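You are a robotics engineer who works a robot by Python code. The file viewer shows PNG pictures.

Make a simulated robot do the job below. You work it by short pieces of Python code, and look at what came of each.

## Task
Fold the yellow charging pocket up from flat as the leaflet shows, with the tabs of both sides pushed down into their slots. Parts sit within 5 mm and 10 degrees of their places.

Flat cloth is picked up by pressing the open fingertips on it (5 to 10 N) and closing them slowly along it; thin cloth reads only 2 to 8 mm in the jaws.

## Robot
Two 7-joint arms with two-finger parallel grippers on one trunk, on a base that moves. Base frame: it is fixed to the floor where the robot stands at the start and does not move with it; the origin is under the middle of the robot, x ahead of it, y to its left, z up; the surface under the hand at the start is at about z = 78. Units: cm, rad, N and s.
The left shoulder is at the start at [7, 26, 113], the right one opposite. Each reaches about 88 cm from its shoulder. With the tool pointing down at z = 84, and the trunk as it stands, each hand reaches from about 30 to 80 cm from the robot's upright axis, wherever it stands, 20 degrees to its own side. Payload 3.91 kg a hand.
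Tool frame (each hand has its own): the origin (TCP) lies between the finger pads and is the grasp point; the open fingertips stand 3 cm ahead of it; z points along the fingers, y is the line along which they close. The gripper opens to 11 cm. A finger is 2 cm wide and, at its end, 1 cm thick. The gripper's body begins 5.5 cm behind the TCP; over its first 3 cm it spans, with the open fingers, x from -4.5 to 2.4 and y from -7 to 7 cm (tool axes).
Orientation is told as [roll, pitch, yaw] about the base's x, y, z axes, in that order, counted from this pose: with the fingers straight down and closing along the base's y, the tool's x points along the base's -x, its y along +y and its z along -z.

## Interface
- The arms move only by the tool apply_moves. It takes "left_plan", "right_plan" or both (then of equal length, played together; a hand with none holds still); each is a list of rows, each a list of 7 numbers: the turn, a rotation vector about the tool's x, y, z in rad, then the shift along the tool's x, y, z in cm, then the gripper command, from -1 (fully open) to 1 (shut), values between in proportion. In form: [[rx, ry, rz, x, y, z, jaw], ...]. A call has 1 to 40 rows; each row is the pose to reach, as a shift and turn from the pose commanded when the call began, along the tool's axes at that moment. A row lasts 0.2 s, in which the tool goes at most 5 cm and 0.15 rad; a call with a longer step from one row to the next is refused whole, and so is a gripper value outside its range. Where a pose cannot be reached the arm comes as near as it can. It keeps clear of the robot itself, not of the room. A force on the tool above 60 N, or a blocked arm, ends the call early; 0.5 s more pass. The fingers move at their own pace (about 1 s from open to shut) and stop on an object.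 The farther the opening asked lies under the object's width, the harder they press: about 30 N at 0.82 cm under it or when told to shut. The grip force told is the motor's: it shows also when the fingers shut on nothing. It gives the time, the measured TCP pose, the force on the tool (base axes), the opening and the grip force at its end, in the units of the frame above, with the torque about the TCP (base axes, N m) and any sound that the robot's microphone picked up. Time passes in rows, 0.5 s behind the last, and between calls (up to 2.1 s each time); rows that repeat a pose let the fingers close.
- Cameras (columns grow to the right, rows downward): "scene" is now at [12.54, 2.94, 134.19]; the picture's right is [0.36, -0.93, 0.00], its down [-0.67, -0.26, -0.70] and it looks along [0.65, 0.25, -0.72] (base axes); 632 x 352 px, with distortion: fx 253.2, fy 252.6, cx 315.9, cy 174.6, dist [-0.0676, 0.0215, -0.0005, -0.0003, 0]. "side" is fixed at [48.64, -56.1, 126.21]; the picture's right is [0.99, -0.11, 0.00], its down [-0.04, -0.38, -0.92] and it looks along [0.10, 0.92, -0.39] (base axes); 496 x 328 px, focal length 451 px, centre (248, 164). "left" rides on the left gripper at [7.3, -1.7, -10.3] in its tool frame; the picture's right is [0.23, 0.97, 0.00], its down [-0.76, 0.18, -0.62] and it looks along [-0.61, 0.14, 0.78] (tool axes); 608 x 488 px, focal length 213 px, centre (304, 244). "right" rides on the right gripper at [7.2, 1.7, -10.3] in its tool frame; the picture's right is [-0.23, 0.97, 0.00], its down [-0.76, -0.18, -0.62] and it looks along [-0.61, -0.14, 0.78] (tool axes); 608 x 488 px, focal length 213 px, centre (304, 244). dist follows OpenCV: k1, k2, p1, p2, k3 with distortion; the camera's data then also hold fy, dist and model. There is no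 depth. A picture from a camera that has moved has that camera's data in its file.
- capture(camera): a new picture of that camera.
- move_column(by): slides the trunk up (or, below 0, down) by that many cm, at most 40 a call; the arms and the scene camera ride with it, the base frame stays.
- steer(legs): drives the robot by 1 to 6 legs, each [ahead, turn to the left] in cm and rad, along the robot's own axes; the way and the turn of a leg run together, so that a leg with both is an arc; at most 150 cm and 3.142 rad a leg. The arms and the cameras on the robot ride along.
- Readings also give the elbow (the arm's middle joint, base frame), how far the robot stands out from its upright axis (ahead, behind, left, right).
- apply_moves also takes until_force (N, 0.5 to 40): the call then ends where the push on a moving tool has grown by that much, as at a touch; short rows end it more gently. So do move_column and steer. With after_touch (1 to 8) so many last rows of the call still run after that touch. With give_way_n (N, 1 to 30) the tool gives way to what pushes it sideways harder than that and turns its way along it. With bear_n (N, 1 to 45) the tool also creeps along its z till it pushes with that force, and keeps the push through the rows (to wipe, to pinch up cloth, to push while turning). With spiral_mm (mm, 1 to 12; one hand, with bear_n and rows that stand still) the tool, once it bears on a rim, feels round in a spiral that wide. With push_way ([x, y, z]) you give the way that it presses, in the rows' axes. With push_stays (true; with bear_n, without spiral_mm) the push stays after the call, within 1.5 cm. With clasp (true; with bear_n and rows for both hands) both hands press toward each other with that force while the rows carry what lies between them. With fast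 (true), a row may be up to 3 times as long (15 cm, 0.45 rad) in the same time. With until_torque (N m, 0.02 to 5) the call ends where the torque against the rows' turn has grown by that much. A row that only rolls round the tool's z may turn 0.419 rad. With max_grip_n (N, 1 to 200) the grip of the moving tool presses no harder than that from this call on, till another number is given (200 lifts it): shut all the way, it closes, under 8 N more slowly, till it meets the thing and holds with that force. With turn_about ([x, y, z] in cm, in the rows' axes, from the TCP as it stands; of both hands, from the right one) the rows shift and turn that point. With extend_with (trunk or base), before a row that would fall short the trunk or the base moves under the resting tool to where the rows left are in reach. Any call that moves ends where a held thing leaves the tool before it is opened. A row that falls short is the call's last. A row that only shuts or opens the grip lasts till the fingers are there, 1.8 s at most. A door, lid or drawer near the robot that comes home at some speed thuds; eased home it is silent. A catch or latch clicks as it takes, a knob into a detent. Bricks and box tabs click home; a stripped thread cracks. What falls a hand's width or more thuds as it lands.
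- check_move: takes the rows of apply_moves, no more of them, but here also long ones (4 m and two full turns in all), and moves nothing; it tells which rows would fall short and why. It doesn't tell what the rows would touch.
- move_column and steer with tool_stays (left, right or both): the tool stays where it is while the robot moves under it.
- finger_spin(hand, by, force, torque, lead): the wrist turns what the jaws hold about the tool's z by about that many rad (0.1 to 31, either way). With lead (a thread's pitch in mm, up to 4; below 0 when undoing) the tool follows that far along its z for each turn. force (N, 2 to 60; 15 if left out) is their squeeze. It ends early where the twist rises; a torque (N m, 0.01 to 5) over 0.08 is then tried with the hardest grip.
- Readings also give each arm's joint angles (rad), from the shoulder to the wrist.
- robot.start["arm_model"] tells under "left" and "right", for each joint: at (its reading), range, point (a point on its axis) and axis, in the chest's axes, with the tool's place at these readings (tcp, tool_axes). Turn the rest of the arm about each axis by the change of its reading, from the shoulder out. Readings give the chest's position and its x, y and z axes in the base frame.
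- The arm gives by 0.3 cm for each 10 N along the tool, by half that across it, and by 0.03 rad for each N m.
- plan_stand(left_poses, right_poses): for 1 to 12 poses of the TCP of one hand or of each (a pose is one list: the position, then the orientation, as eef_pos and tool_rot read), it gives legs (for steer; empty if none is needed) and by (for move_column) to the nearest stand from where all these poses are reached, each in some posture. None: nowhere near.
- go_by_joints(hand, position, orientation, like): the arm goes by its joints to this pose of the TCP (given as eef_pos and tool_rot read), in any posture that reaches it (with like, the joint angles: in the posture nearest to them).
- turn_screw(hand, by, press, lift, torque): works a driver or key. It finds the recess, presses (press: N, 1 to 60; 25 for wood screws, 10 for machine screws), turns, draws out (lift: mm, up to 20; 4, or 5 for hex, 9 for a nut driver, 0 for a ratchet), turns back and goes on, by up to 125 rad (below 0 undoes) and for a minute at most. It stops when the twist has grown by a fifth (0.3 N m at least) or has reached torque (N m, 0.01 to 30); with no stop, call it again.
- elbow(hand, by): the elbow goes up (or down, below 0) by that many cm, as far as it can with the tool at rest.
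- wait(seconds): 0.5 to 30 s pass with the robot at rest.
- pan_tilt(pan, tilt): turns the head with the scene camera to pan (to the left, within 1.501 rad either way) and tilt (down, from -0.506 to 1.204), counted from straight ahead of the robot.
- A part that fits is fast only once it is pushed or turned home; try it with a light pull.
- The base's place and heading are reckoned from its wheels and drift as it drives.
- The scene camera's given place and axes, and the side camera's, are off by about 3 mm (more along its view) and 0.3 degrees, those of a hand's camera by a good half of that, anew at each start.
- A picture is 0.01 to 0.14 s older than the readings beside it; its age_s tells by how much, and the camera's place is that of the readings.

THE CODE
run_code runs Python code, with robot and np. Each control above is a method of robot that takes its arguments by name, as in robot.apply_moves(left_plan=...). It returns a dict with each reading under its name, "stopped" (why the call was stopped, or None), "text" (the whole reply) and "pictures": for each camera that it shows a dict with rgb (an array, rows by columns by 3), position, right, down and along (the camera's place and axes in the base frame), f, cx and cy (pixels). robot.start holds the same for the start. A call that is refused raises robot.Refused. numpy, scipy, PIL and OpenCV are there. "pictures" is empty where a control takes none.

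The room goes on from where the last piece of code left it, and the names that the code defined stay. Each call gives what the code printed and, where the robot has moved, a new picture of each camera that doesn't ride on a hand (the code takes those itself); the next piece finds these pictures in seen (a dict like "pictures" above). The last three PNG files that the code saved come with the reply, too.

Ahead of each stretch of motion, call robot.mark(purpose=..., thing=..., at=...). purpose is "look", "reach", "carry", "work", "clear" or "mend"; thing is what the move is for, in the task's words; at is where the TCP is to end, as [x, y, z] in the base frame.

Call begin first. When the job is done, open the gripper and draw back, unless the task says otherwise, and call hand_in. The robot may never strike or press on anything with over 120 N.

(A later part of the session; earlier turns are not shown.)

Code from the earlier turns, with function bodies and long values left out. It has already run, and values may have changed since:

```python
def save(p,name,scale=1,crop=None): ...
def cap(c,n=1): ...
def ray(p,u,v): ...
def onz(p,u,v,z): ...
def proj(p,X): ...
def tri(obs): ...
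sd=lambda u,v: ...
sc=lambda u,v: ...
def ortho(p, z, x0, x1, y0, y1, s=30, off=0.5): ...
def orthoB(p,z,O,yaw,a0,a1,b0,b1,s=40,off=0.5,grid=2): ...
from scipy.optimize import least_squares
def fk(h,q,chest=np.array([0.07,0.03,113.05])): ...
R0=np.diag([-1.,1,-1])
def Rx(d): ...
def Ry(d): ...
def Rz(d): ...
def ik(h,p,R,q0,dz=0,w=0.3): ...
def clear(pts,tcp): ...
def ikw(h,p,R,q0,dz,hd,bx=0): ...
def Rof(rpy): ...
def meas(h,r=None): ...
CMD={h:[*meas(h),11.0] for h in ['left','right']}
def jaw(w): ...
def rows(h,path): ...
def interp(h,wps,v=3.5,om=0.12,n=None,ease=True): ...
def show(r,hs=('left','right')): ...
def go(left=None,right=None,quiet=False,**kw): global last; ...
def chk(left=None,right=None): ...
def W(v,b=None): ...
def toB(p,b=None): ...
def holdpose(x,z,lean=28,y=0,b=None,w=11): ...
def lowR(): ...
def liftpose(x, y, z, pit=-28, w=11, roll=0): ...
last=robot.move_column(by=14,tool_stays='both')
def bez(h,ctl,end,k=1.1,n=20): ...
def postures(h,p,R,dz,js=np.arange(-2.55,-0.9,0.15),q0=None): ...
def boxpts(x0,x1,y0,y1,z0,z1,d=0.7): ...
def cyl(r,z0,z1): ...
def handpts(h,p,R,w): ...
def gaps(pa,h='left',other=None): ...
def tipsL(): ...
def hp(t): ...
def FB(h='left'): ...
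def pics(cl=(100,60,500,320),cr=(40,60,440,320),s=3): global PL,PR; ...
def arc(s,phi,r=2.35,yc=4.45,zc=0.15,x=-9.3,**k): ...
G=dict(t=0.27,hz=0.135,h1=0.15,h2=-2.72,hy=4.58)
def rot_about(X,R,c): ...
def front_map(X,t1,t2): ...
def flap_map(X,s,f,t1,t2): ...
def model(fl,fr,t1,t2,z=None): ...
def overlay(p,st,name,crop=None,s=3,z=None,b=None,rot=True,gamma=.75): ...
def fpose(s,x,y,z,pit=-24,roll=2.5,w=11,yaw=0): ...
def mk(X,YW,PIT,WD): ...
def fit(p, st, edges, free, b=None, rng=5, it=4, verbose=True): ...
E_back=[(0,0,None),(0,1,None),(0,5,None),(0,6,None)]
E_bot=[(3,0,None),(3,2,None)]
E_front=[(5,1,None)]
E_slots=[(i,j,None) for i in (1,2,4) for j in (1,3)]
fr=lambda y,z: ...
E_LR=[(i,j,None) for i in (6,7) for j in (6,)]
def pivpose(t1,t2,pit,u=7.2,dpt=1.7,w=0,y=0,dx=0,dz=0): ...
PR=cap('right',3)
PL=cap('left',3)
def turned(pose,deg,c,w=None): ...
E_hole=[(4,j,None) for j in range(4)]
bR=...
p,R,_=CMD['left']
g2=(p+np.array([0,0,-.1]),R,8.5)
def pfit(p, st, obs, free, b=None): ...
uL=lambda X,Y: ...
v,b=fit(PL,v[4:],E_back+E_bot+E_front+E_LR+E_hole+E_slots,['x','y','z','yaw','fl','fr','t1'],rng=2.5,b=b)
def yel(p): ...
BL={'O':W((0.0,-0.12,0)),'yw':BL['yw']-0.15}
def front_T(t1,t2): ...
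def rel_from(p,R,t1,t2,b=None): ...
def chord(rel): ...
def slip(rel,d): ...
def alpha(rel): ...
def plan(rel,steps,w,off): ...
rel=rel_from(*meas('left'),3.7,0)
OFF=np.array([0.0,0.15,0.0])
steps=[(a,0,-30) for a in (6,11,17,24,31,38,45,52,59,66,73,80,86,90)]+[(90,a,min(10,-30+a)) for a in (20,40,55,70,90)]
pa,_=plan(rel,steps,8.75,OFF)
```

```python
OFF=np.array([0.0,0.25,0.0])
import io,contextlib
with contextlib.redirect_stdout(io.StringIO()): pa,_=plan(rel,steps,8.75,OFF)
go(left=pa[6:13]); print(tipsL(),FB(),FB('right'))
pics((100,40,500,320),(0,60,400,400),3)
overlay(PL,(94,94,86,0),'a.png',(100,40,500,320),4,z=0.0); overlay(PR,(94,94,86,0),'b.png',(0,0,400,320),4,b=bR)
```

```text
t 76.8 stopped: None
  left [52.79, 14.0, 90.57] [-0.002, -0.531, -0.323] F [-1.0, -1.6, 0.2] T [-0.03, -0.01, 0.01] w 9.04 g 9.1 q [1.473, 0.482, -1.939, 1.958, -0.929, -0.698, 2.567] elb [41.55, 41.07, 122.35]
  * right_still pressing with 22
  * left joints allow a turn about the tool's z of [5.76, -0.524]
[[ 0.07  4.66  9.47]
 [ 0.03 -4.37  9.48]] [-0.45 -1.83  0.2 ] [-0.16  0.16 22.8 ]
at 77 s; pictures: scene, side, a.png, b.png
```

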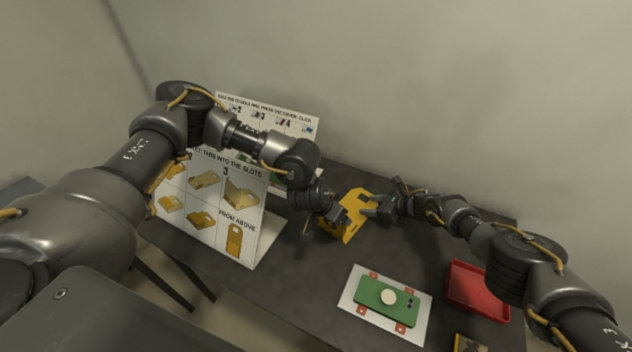

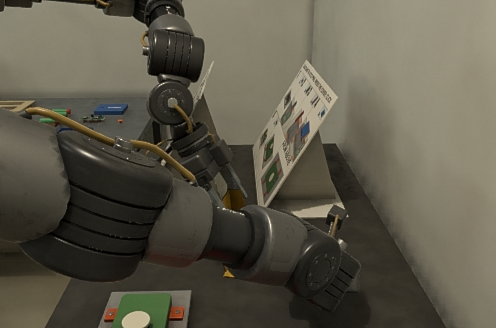

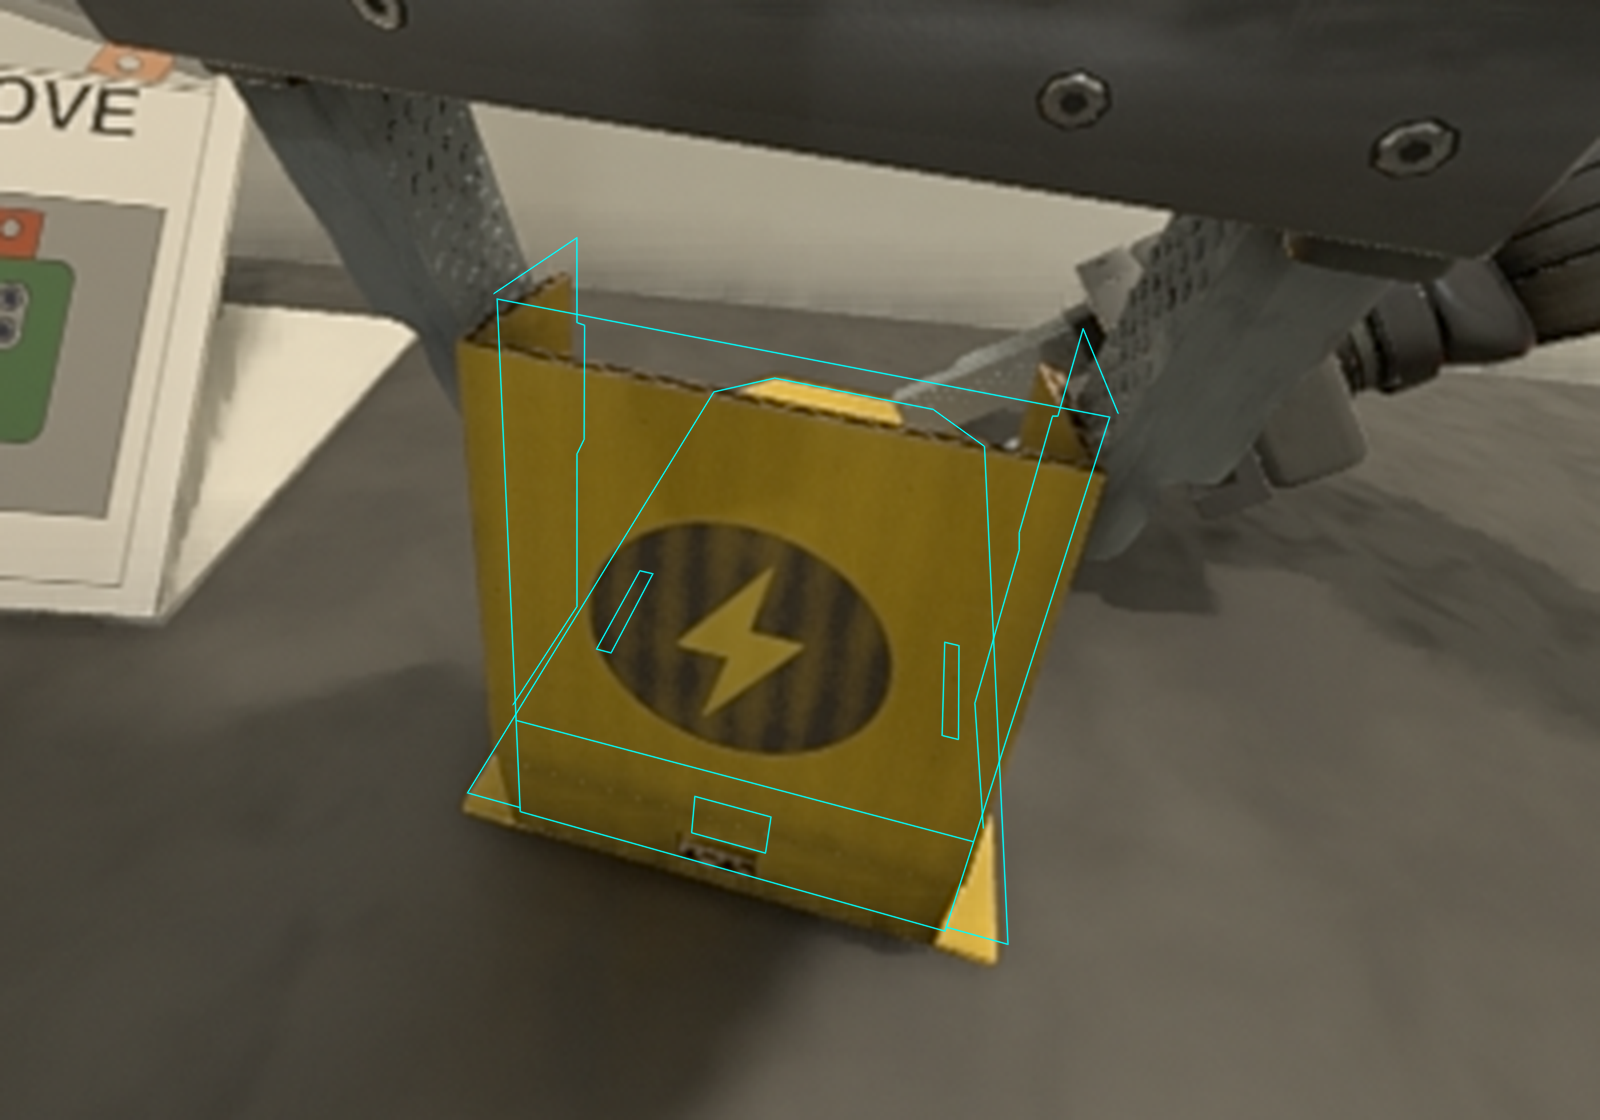

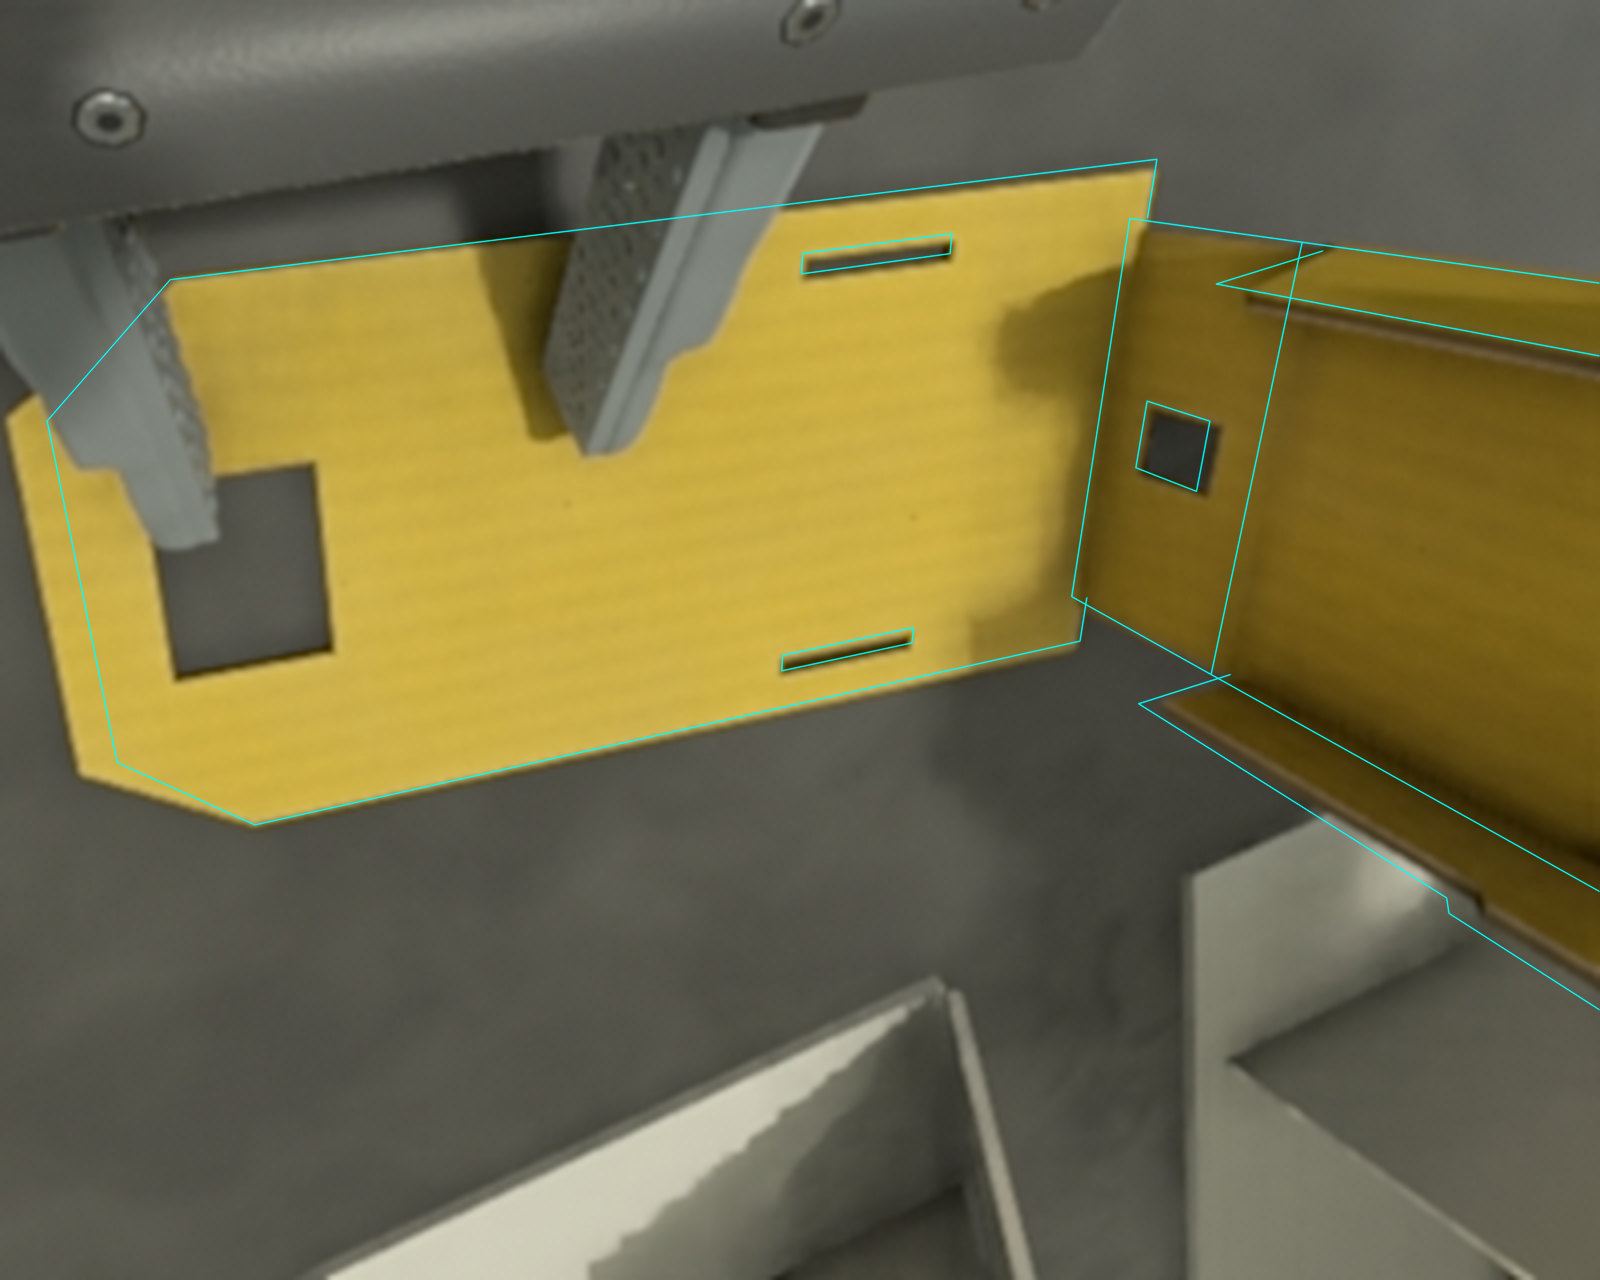

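```python
uR=lambda X,Y:np.array([400-X/4,320-Y/4])
vR,bR2=pfit(PR,(97,97,80,3),[('K',(0,-5.8,.27),uR(1154,170)),('K',(0,5.8,.27),uR(1077,649)),('K',(6.35,4.6,.27),uR(846,653)),('K',(6.35,-4.6,.27),uR(877,262)),('K',(19.9,5.8,.27),uR(254,827)),('B',(-1.3,0,.27),uR(1181,451)),('B',(-1.88,.78,.27),uR(1209,496)),('B',(-1.88,-.78,.27),uR(1222,426)),('L',(-3.08,7.26,.27),uR(1166,700)),('R',(-3.08,-7.26,0),uR(1250,294)),('L',(-7.33,7.26,.27),uR(1482,893))],['x','y','z','yaw','fl','fr','t1','t2'],b=bR)
obs=[('F',(-12.15,4.65,0),uL(458,343)),('F',(-12.15,-4.65,0),uL(1104,476)),('L',(-12.15,7.26,0),uL(563,272)),('R',(-12.15,-7.26,0),uL(1052,366)),('K',(0,5.8,.27),uL(463,808)),('K',(0,-5.8,.27),uL(997,962)),('B',(-1.88,.78,0),uL(681,828)),('B',(-.73,-.78,0),uL(753,879))]
v,b=pfit(PL,vR[4:],obs,['x','y','z','yaw','fl','fr','t1','t2'])
rl=rel_from(*meas('left'),*v[6:],b=b); X,T=chord(rl); print(alpha(rl),len(T)/100,T[[0,-1]] if len(T) else rl)
save(cap('side',4),'a.png',10,(190,150,290,290)); save(cap('scene',4),'b.png',10,(290,170,390,260))
```

```text
{'x': -0.01, 'y': 0.22, 'z': -0.05, 'yaw': -0.44, 'fl': 93.88, 'fr': 101.41, 't1': 71.39, 't2': 11.92} rms 0.35
{'x': -0.1, 'y': 0.14, 'z': -0.39, 'yaw': -0.38, 'fl': 98.5, 'fr': 102.0, 't1': 77.51, 't2': 6.97} rms 0.23
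114.9057392188777 0.0 (array([-12.7 ,   0.01,   1.07]), array([[ 0.42,  0.  ,  0.91],
       [-0.  ,  1.  , -0.  ],
       [-0.91, -0.  ,  0.42]]))
at 77 s; pictures: a.png, b.png
```

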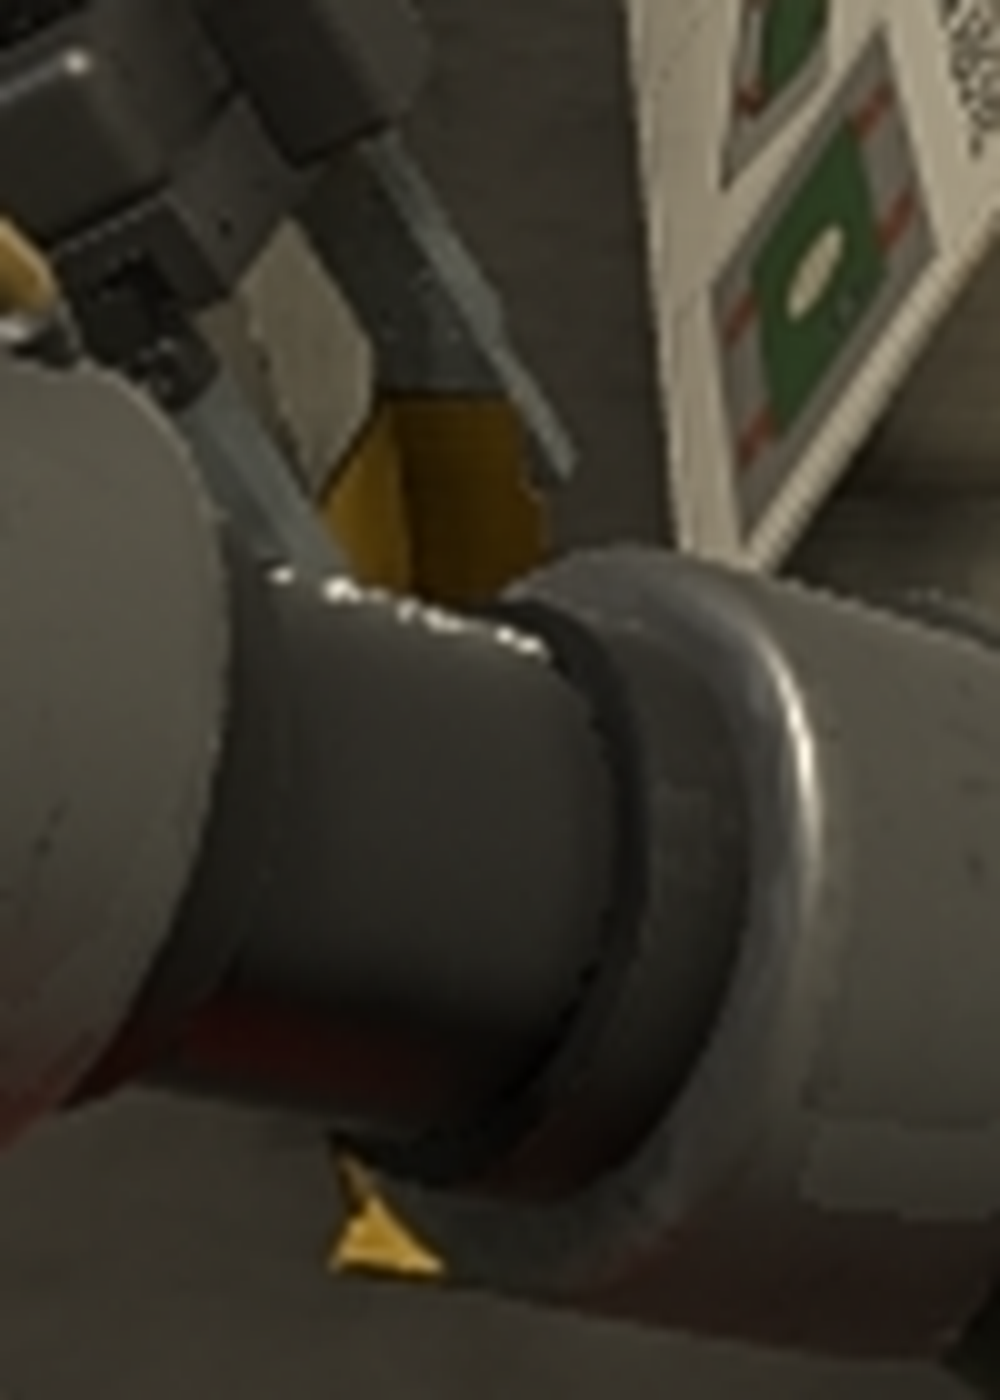

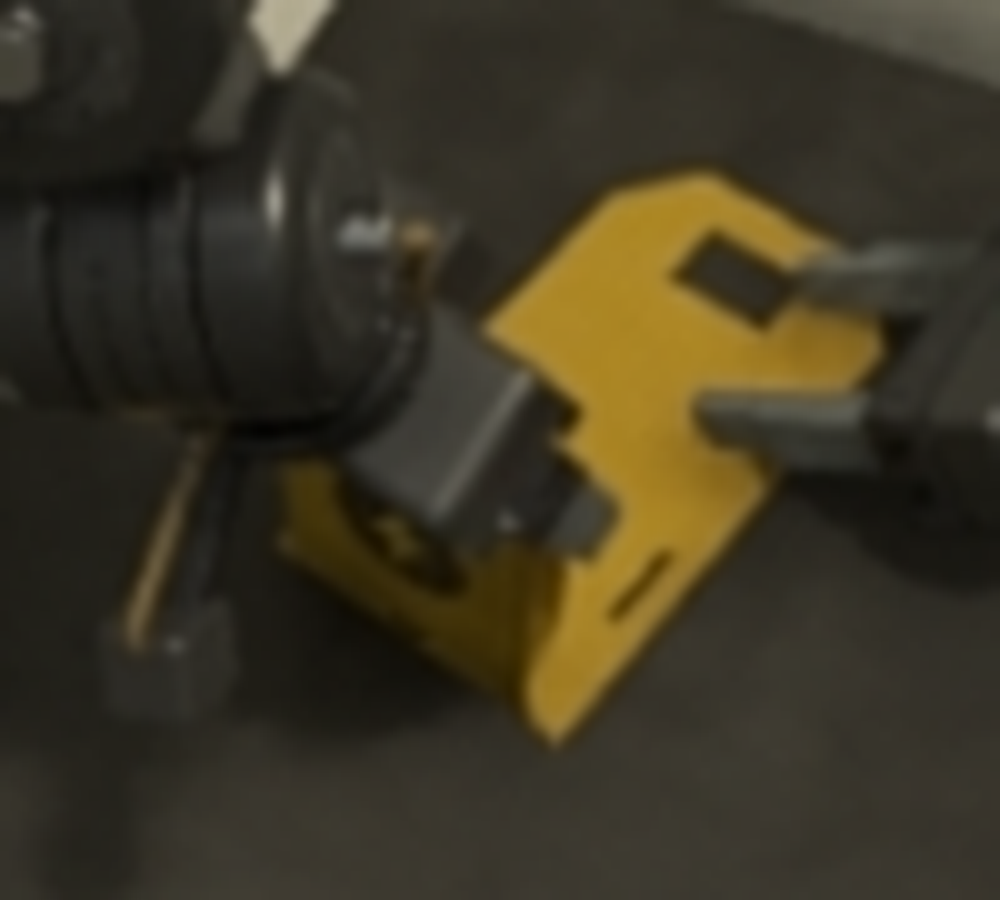

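```python
BL={'O':W((0,0.12,0)),'yw':BL['yw']-0.35}
p,R,_=CMD['left']; ax=Rz(BL['yw'])@np.array([np.cos(np.radians(81)),0,-np.sin(np.radians(81))]); ly=Rz(BL['yw'])[:,1]
pa=[(p+d*ax-0.08*ly,R,8.75) for d in (0,.1,.35,.65,.95,1.2)]
robot.mark(purpose='mend',thing='front panel of the charging pocket (deeper grip)',at=list(map(float,pa[-1][0])))
go(left=pa,max_grip_n=4); print(tipsL(),FB(),FB('right'))
pics((100,40,500,320),(0,0,400,320),4)
```

```text
t 78.7 stopped: None
  left [52.97, 13.83, 89.45] [-0.002, -0.531, -0.323] F [-1.0, 0.5, 2.3] T [0.01, 0.0, 0.04] w 9.18 g 2.7 q [1.447, 0.476, -1.939, 1.93, -0.904, -0.705, 2.534] elb [41.48, 40.61, 121.66]
  * right_still pressing with 22
  * left joints allow a turn about the tool's z of [5.76, -0.524]
[[ 0.27  4.51  8.35]
 [ 0.29 -4.67  8.36]] [-1.11  0.15  2.3 ] [-0.72 -0.98 23.6 ]
at 79 s; pictures: scene, side, a.png, b.png
```

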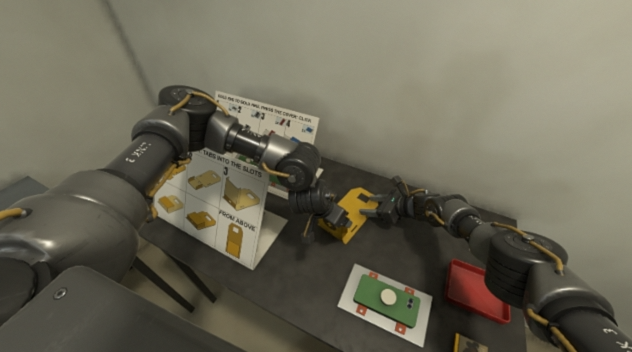

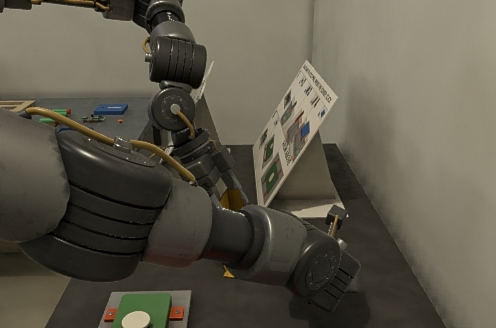

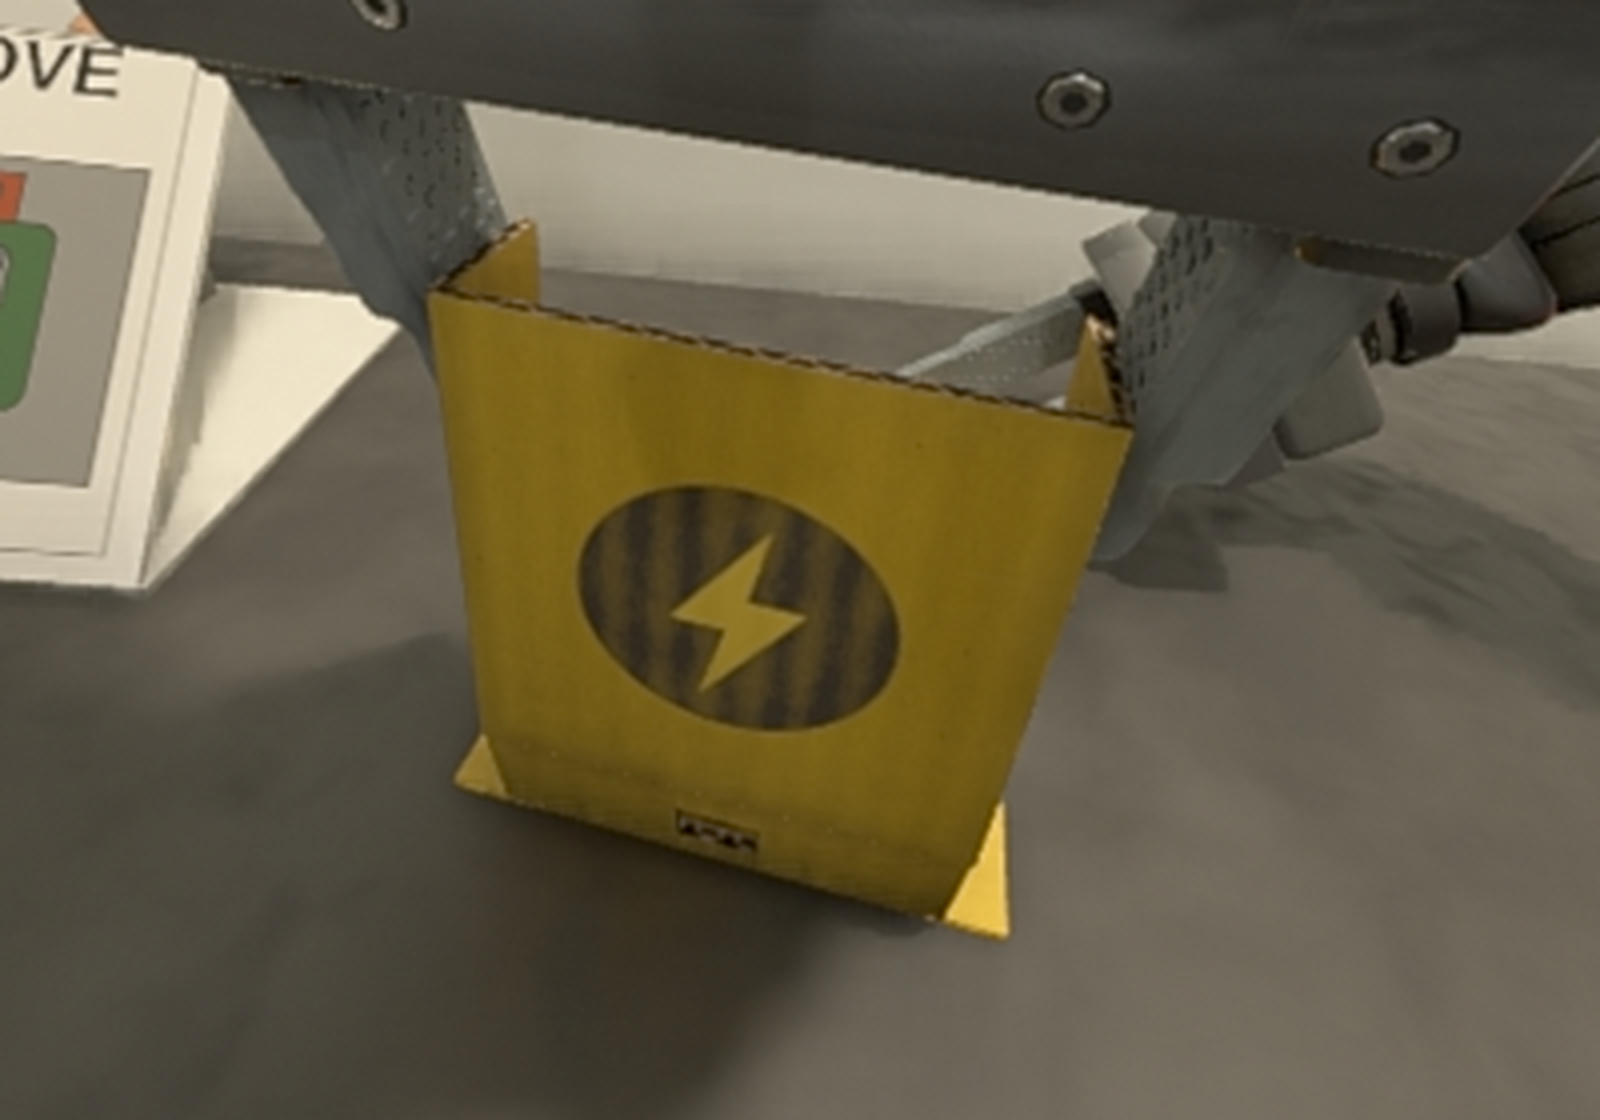

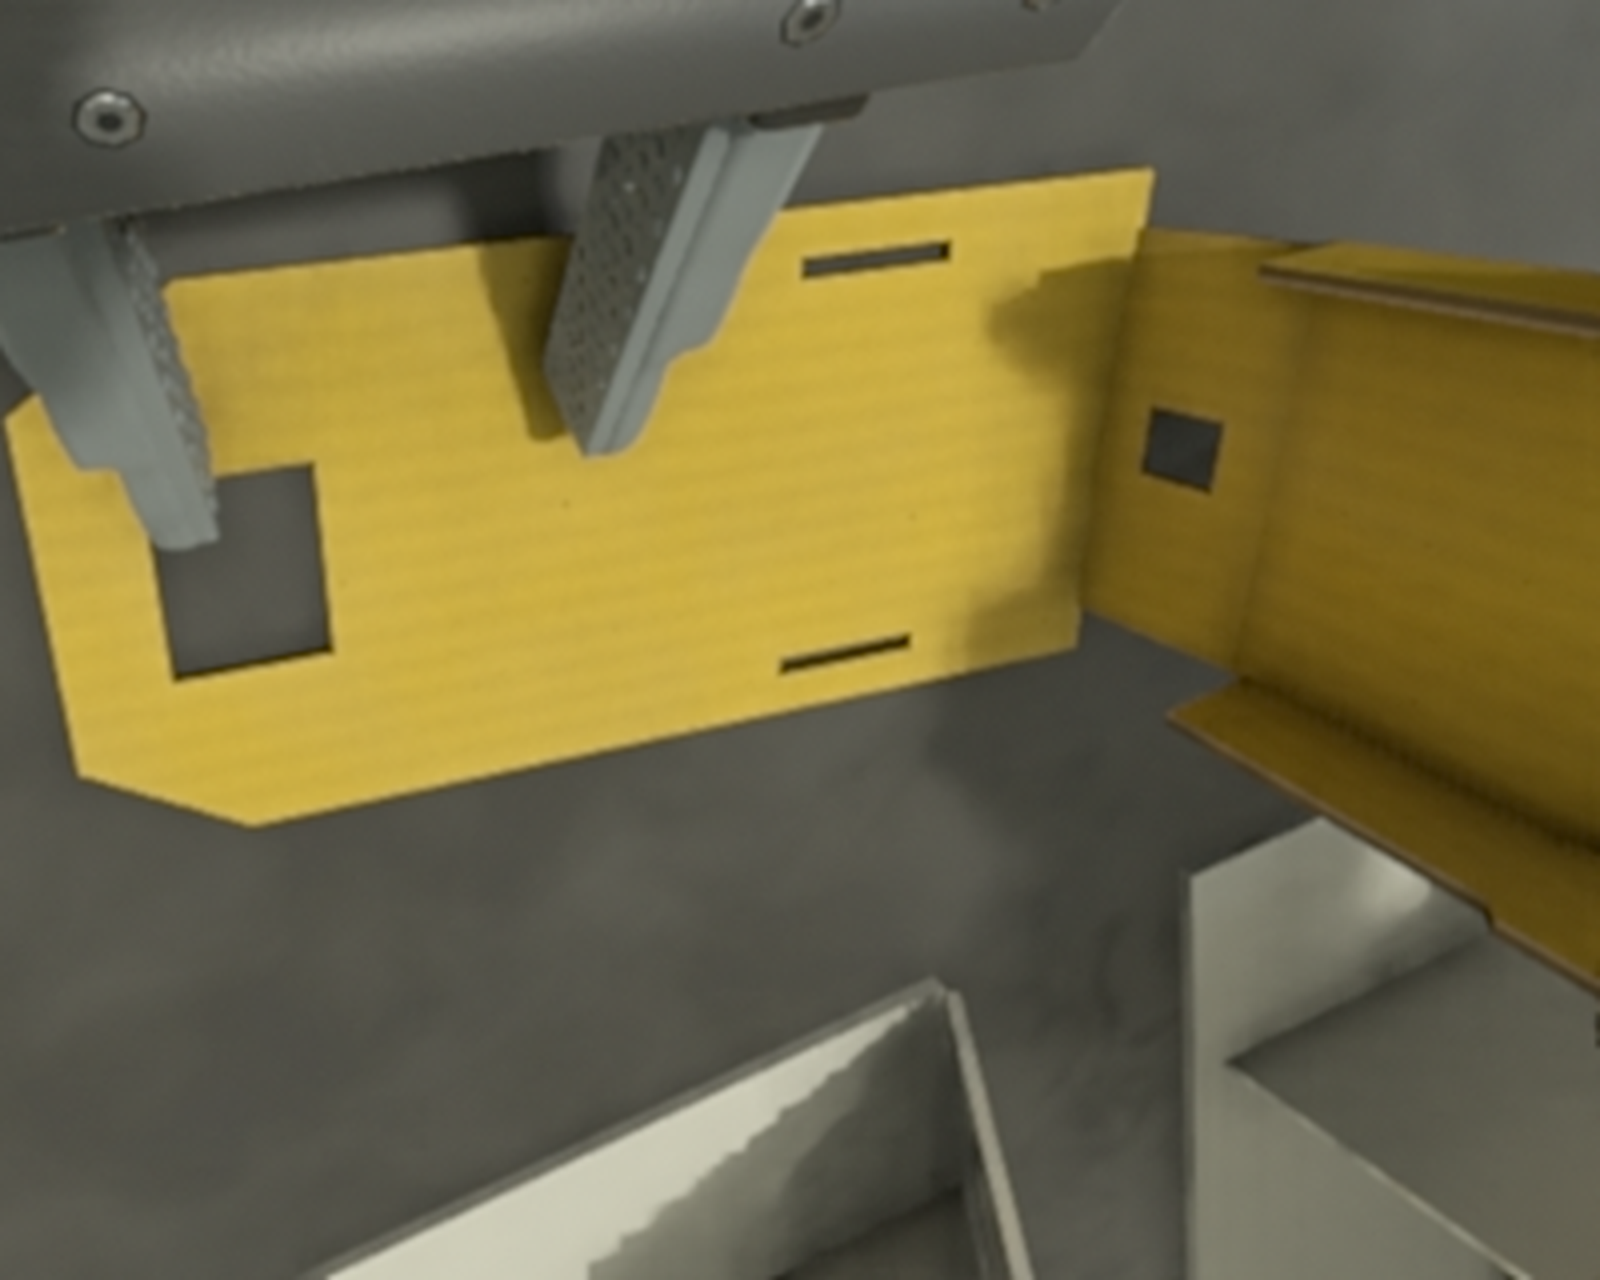

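```python
KR=[('K',(0,-5.8,.27),uR(1154,169)),('K',(0,5.8,.27),uR(1077,647)),('K',(6.35,4.6,.27),uR(845,653)),('K',(6.35,-4.6,.27),uR(876,261)),('K',(19.9,5.8,.27),uR(254,827))]
vR,bR2=pfit(PR,(97,97,80,3),KR+[('B',(-1.3,0,.27),uR(1183,449)),('B',(-1.88,.78,.27),uR(1211,492)),('B',(-1.88,-.78,.27),uR(1224,422)),('L',(-3.08,7.26,.27),uR(1171,710)),('R',(-3.08,-7.26,0),uR(1262,267)),('L',(-7.33,7.26,.27),uR(1490,908))],['x','y','z','yaw','fl','fr','t1','t2'],b=bR)
obs=[('F',(-12.15,4.65,0),uL(429,294)),('F',(-12.15,-4.65,0),uL(1133,432)),('L',(-12.15,7.26,0),uL(528,219)),('R',(-12.15,-7.26,0),uL(1102,320)),('K',(0,5.8,.27),uL(454,779)),('K',(0,-5.8,.27),uL(1009,934)),('B',(-1.88,.78,0),uL(677,810)),('B',(-.73,-.78,0),uL(754,855))]
v,b=pfit(PL,vR[4:],obs,['x','y','z','yaw','fl','fr','t1','t2'])
def gripinfo(v,b):
    rl=rel_from(*meas('left'),*v[6:],b=b); X,T=chord(rl); print('alpha',alpha(rl),'len',len(T)/100,'corner in tool',(np.array([-12.15,0,.135])-rl[0])@rl[1],'tcp in front',rl[0]); return rl
rl=gripinfo(v,b)
```

```text
{'x': -0.02, 'y': 0.16, 'z': -0.04, 'yaw': -0.3, 'fl': 86.69, 'fr': 92.03, 't1': 68.84, 't2': 12.98} rms 0.51
{'x': -0.14, 'y': -0.02, 'z': -0.13, 'yaw': 0.19, 'fl': 92.2, 'fr': 92.38, 't1': 71.44, 't2': 12.13} rms 0.28
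alpha 113.98931435792403 len 0.0 corner in tool [ 1.03  0.05 -1.36] tcp in front [-11.33  -0.05   1.63]
at 79 s; pictures: none, as the robot has not moved
```

```python
pf=pivpose(90,90,12,u=6.3,dpt=1.9); rl_f=rel_from(pf[0],pf[1],90,90)
for P0 in (-62,-55,-48):
    rl0=slip(rl_f,(37-P0)-alpha(rl_f)); print(P0,'start chord',chord(rl0)[1][[0,-1]][:,[0,2]].ravel())
    st=[(34,3,P0)]+[(a,6,P0) for a in (45,60,75,90)]+[(90,a,min(12,P0+a-6)) for a in (25,45,65,80,90)]
    with contextlib.redirect_stdout(io.StringIO()): tr,_=plan(rl0,st,9.2,OFF)
    back=[turned(CMD['left'],-a,(0.15,0,.135)) for a in (12,min(25,-30-P0))]
    chk(left=back+tr); gaps(back+tr)
    q=np.array(last['left_joint angles']); dz=last['chest position'][2]-113.05
    for p,R,w in (back+tr)[:9]:
        q,e,pt=ik('left',p,R,q,dz); print(round(e,2),q,round(clear(pt,p),1),pt[3])
```

```text
-62 start chord [-0.62 -1.96  0.17  2.99]
every row is in reach
stand/other hand/table
 [[ 6.44  5.47  4.43  4.73  5.29  6.28  6.75  7.5   9.04  9.91  9.78  9.71]
 [10.21 12.18 15.54 13.88 11.89  9.76  7.55  5.75  4.95  3.76  2.72  2.34]
 [ 8.08  7.54  1.89  3.51  4.84  5.59  5.74  6.65  5.31  3.7   2.01  0.91]]
0.01 [ 1.35  0.58 -2.01  2.07 -0.56 -1.02  2.28] 10.3 [ 39.15  44.46 118.86]
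0.05 [ 1.02  0.68 -2.1   2.11  0.79 -1.08  1.  ] 11.9 [ 32.76  47.7  109.67]
0.01 [ 0.78  0.66 -2.1   2.01  1.19 -0.82  0.65] 11.0 [ 28.09  47.04 103.7 ]
0.0 [ 0.83  0.66 -2.09  2.03  1.14 -0.87  0.68] 11.2 [ 29.22  47.05 104.76]
0.0 [ 0.88  0.65 -2.07  2.03  1.06 -0.91  0.75] 11.4 [ 30.61  46.9  106.07]
0.0 [ 0.94  0.65 -2.05  2.    0.93 -0.94  0.87] 11.2 [ 31.96  46.59 107.35]
0.0 [ 0.98  0.63 -2.02  1.95  0.79 -0.95  1.  ] 9.5 [ 33.08  46.08 108.28]
0.02 [ 1.16  0.59 -1.74  1.89 -0.53 -0.95  1.99] 7.0 [ 37.12  44.65 113.5 ]
0.01 [ 1.28  0.41 -1.69  1.62 -1.04 -0.56  2.31] 9.3 [ 41.4   38.35 116.82]
-55 start chord [-0.31 -1.98 -0.14  2.99]
every row is in reach
stand/other hand/table
 [[ 6.44  5.47  4.56  4.84  5.36  6.27  6.98  7.79 10.21  9.92  9.78  9.71]
 [10.21 12.18 15.67 13.96 11.91  9.75  7.53  5.85  4.9   3.53  2.72  2.34]
 [ 8.08  7.54  3.48  5.12  6.47  7.23  7.37  6.59  5.35  3.69  2.01  0.91]]
0.01 [ 1.35  0.58 -2.01  2.07 -0.56 -1.02  2.28] 10.3 [ 39.15  44.46 118.86]
0.05 [ 1.02  0.68 -2.1   2.11  0.79 -1.08  1.  ] 11.9 [ 32.76  47.7  109.67]
0.01 [ 0.88  0.68 -2.13  2.06  1.01 -0.97  0.81] 11.1 [ 29.97  47.63 106.11]
0.0 [ 0.93  0.68 -2.12  2.08  0.92 -1.02  0.88] 11.3 [ 31.12  47.72 107.51]
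0.0 [ 1.    0.68 -2.09  2.07  0.76 -1.05  1.02] 11.6 [ 32.42  47.7  109.2 ]
0.01 [ 1.05  0.67 -2.03  2.04  0.55 -1.05  1.19] 10.3 [ 33.51  47.46 110.51]
0.0 [ 1.08  0.66 -1.97  1.98  0.37 -1.04  1.34] 8.7 [ 34.4   46.83 111.15]
0.02 [ 1.31  0.51 -1.85  1.85 -0.74 -0.81  2.28] 8.6 [ 40.1   42.05 117.7 ]
0.0 [ 1.38  0.34 -1.81  1.53 -1.06 -0.37  2.37] 11.8 [ 42.94  35.87 119.78]
-48 start chord [-0.01 -1.98 -0.44  2.99]
every row is in reach
stand/other hand/table
 [[ 6.44  5.92  4.7   4.97  5.48  6.37  7.21  8.1  10.18  9.93  9.78  9.71]
 [10.21 11.13 15.84 14.1  11.96  9.78  7.55  5.98  4.81  3.28  2.72  2.34]
 [ 8.08  7.88  3.33  4.97  6.36  7.12  7.26  6.57  5.42  3.6   2.01  0.91]]
0.01 [ 1.35  0.58 -2.01  2.07 -0.56 -1.02  2.28] 10.3 [ 39.15  44.46 118.86]
0.02 [ 1.31  0.63 -2.16  2.11  0.   -1.13  1.83] 10.5 [ 37.6   46.21 117.24]
0.02 [ 1.12  0.65 -2.3   2.1   0.67 -1.1   1.25] 11.3 [ 34.49  47.03 111.56]
0.01 [ 1.17  0.66 -2.25  2.11  0.47 -1.12  1.41] 11.5 [ 35.3   47.23 113.38]
0.01 [ 1.23  0.66 -2.16  2.1   0.18 -1.12  1.63] 10.5 [ 36.2   47.04 115.06]
0.01 [ 1.26  0.64 -2.09  2.06 -0.03 -1.08  1.8 ] 9.4 [ 37.09  46.31 116.01]
0.0 [ 1.27  0.6  -2.04  1.99 -0.15 -1.03  1.89] 8.4 [ 37.91  45.26 116.38]
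0.01 [ 1.44  0.43 -1.98  1.8  -0.82 -0.63  2.45] 10.9 [ 42.17  39.29 121.61]
0.0 [ 1.47  0.26 -1.95  1.42 -1.05 -0.15  2.41] 14.3 [ 44.08  32.92 122.52]
at 79 s; pictures: scene, side
```

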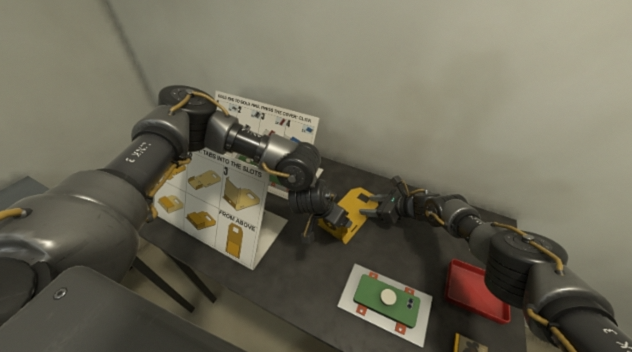

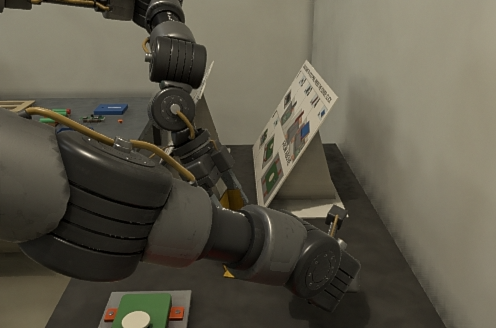

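```python
p,R,_=CMD['left']; pv=np.array([0.8,0,-0.8]); X0=toB(p+R@pv)
def backpose(d,pit,w):
    X=rot_about(X0,Ry(-d),np.array([0.15,0,.135])); X[1]=0.2; R=Rz(BL['yw'])@Ry(pit)@R0; return (W(X)-R@pv,R,w)
pa=[backpose(d,-30-12*min(1,d/35),8.75) for d in (2,6,12,19,26,33,39,43,45)]+[backpose(45,-42,11)]
robot.mark(purpose='mend',thing='front panel of the charging pocket (deeper grip)',at=list(map(float,pa[-1][0])))
go(left=pa); print(tipsL(),FB(),FB('right'))
def armclear():
    q=np.array(last['left_joint angles']); a,_,pt=fk('left',q,np.array(last['chest position'])); print('forearm axis to stand',round(clear(pt,a),1))
armclear()
pics((100,40,500,320),(0,0,400,320),4)
vR,bR=fit(PR,(72,72,32,3),E_back+E_bot+E_slots+E_hole+[(6,0,None),(6,1,None)],['x','y','z','yaw','fl','t1','t2'],rng=5,b=bR2)
overlay(PR,vR[4:],'b.png',(0,0,400,320),4,b=bR); overlay(PL,(72,72,*vR[6:]),'a.png',(100,40,500,320),4)
```

```text
t 81.3 stopped: None
  left [46.0, 16.36, 85.03] [-0.001, -0.735, -0.327] F [0.4, -0.6, 0.0] T [-0.04, 0.0, -0.03] w 10.98 g 0.2 q [1.203, 0.67, -2.108, 2.119, -0.093, -1.115, 1.841] elb [35.7, 47.43, 114.61]
  * right_still pressing with 22
  * left joints allow a turn about the tool's z of [5.061, -2.793]
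[[-6.51  5.58  4.13]
 [-6.53 -5.4   4.14]] [ 0.57 -0.44  0.  ] [-0.69 -0.45 22.6 ]
forearm axis to stand 11.2
{'x': 0.03, 'y': 0.06, 'z': 0.02, 'yaw': -0.31, 'fl': 69.97, 't1': 29.7, 't2': 0.08} n 206 / 216 med 0.21
at 81 s; pictures: scene, side, b.png, a.png
```

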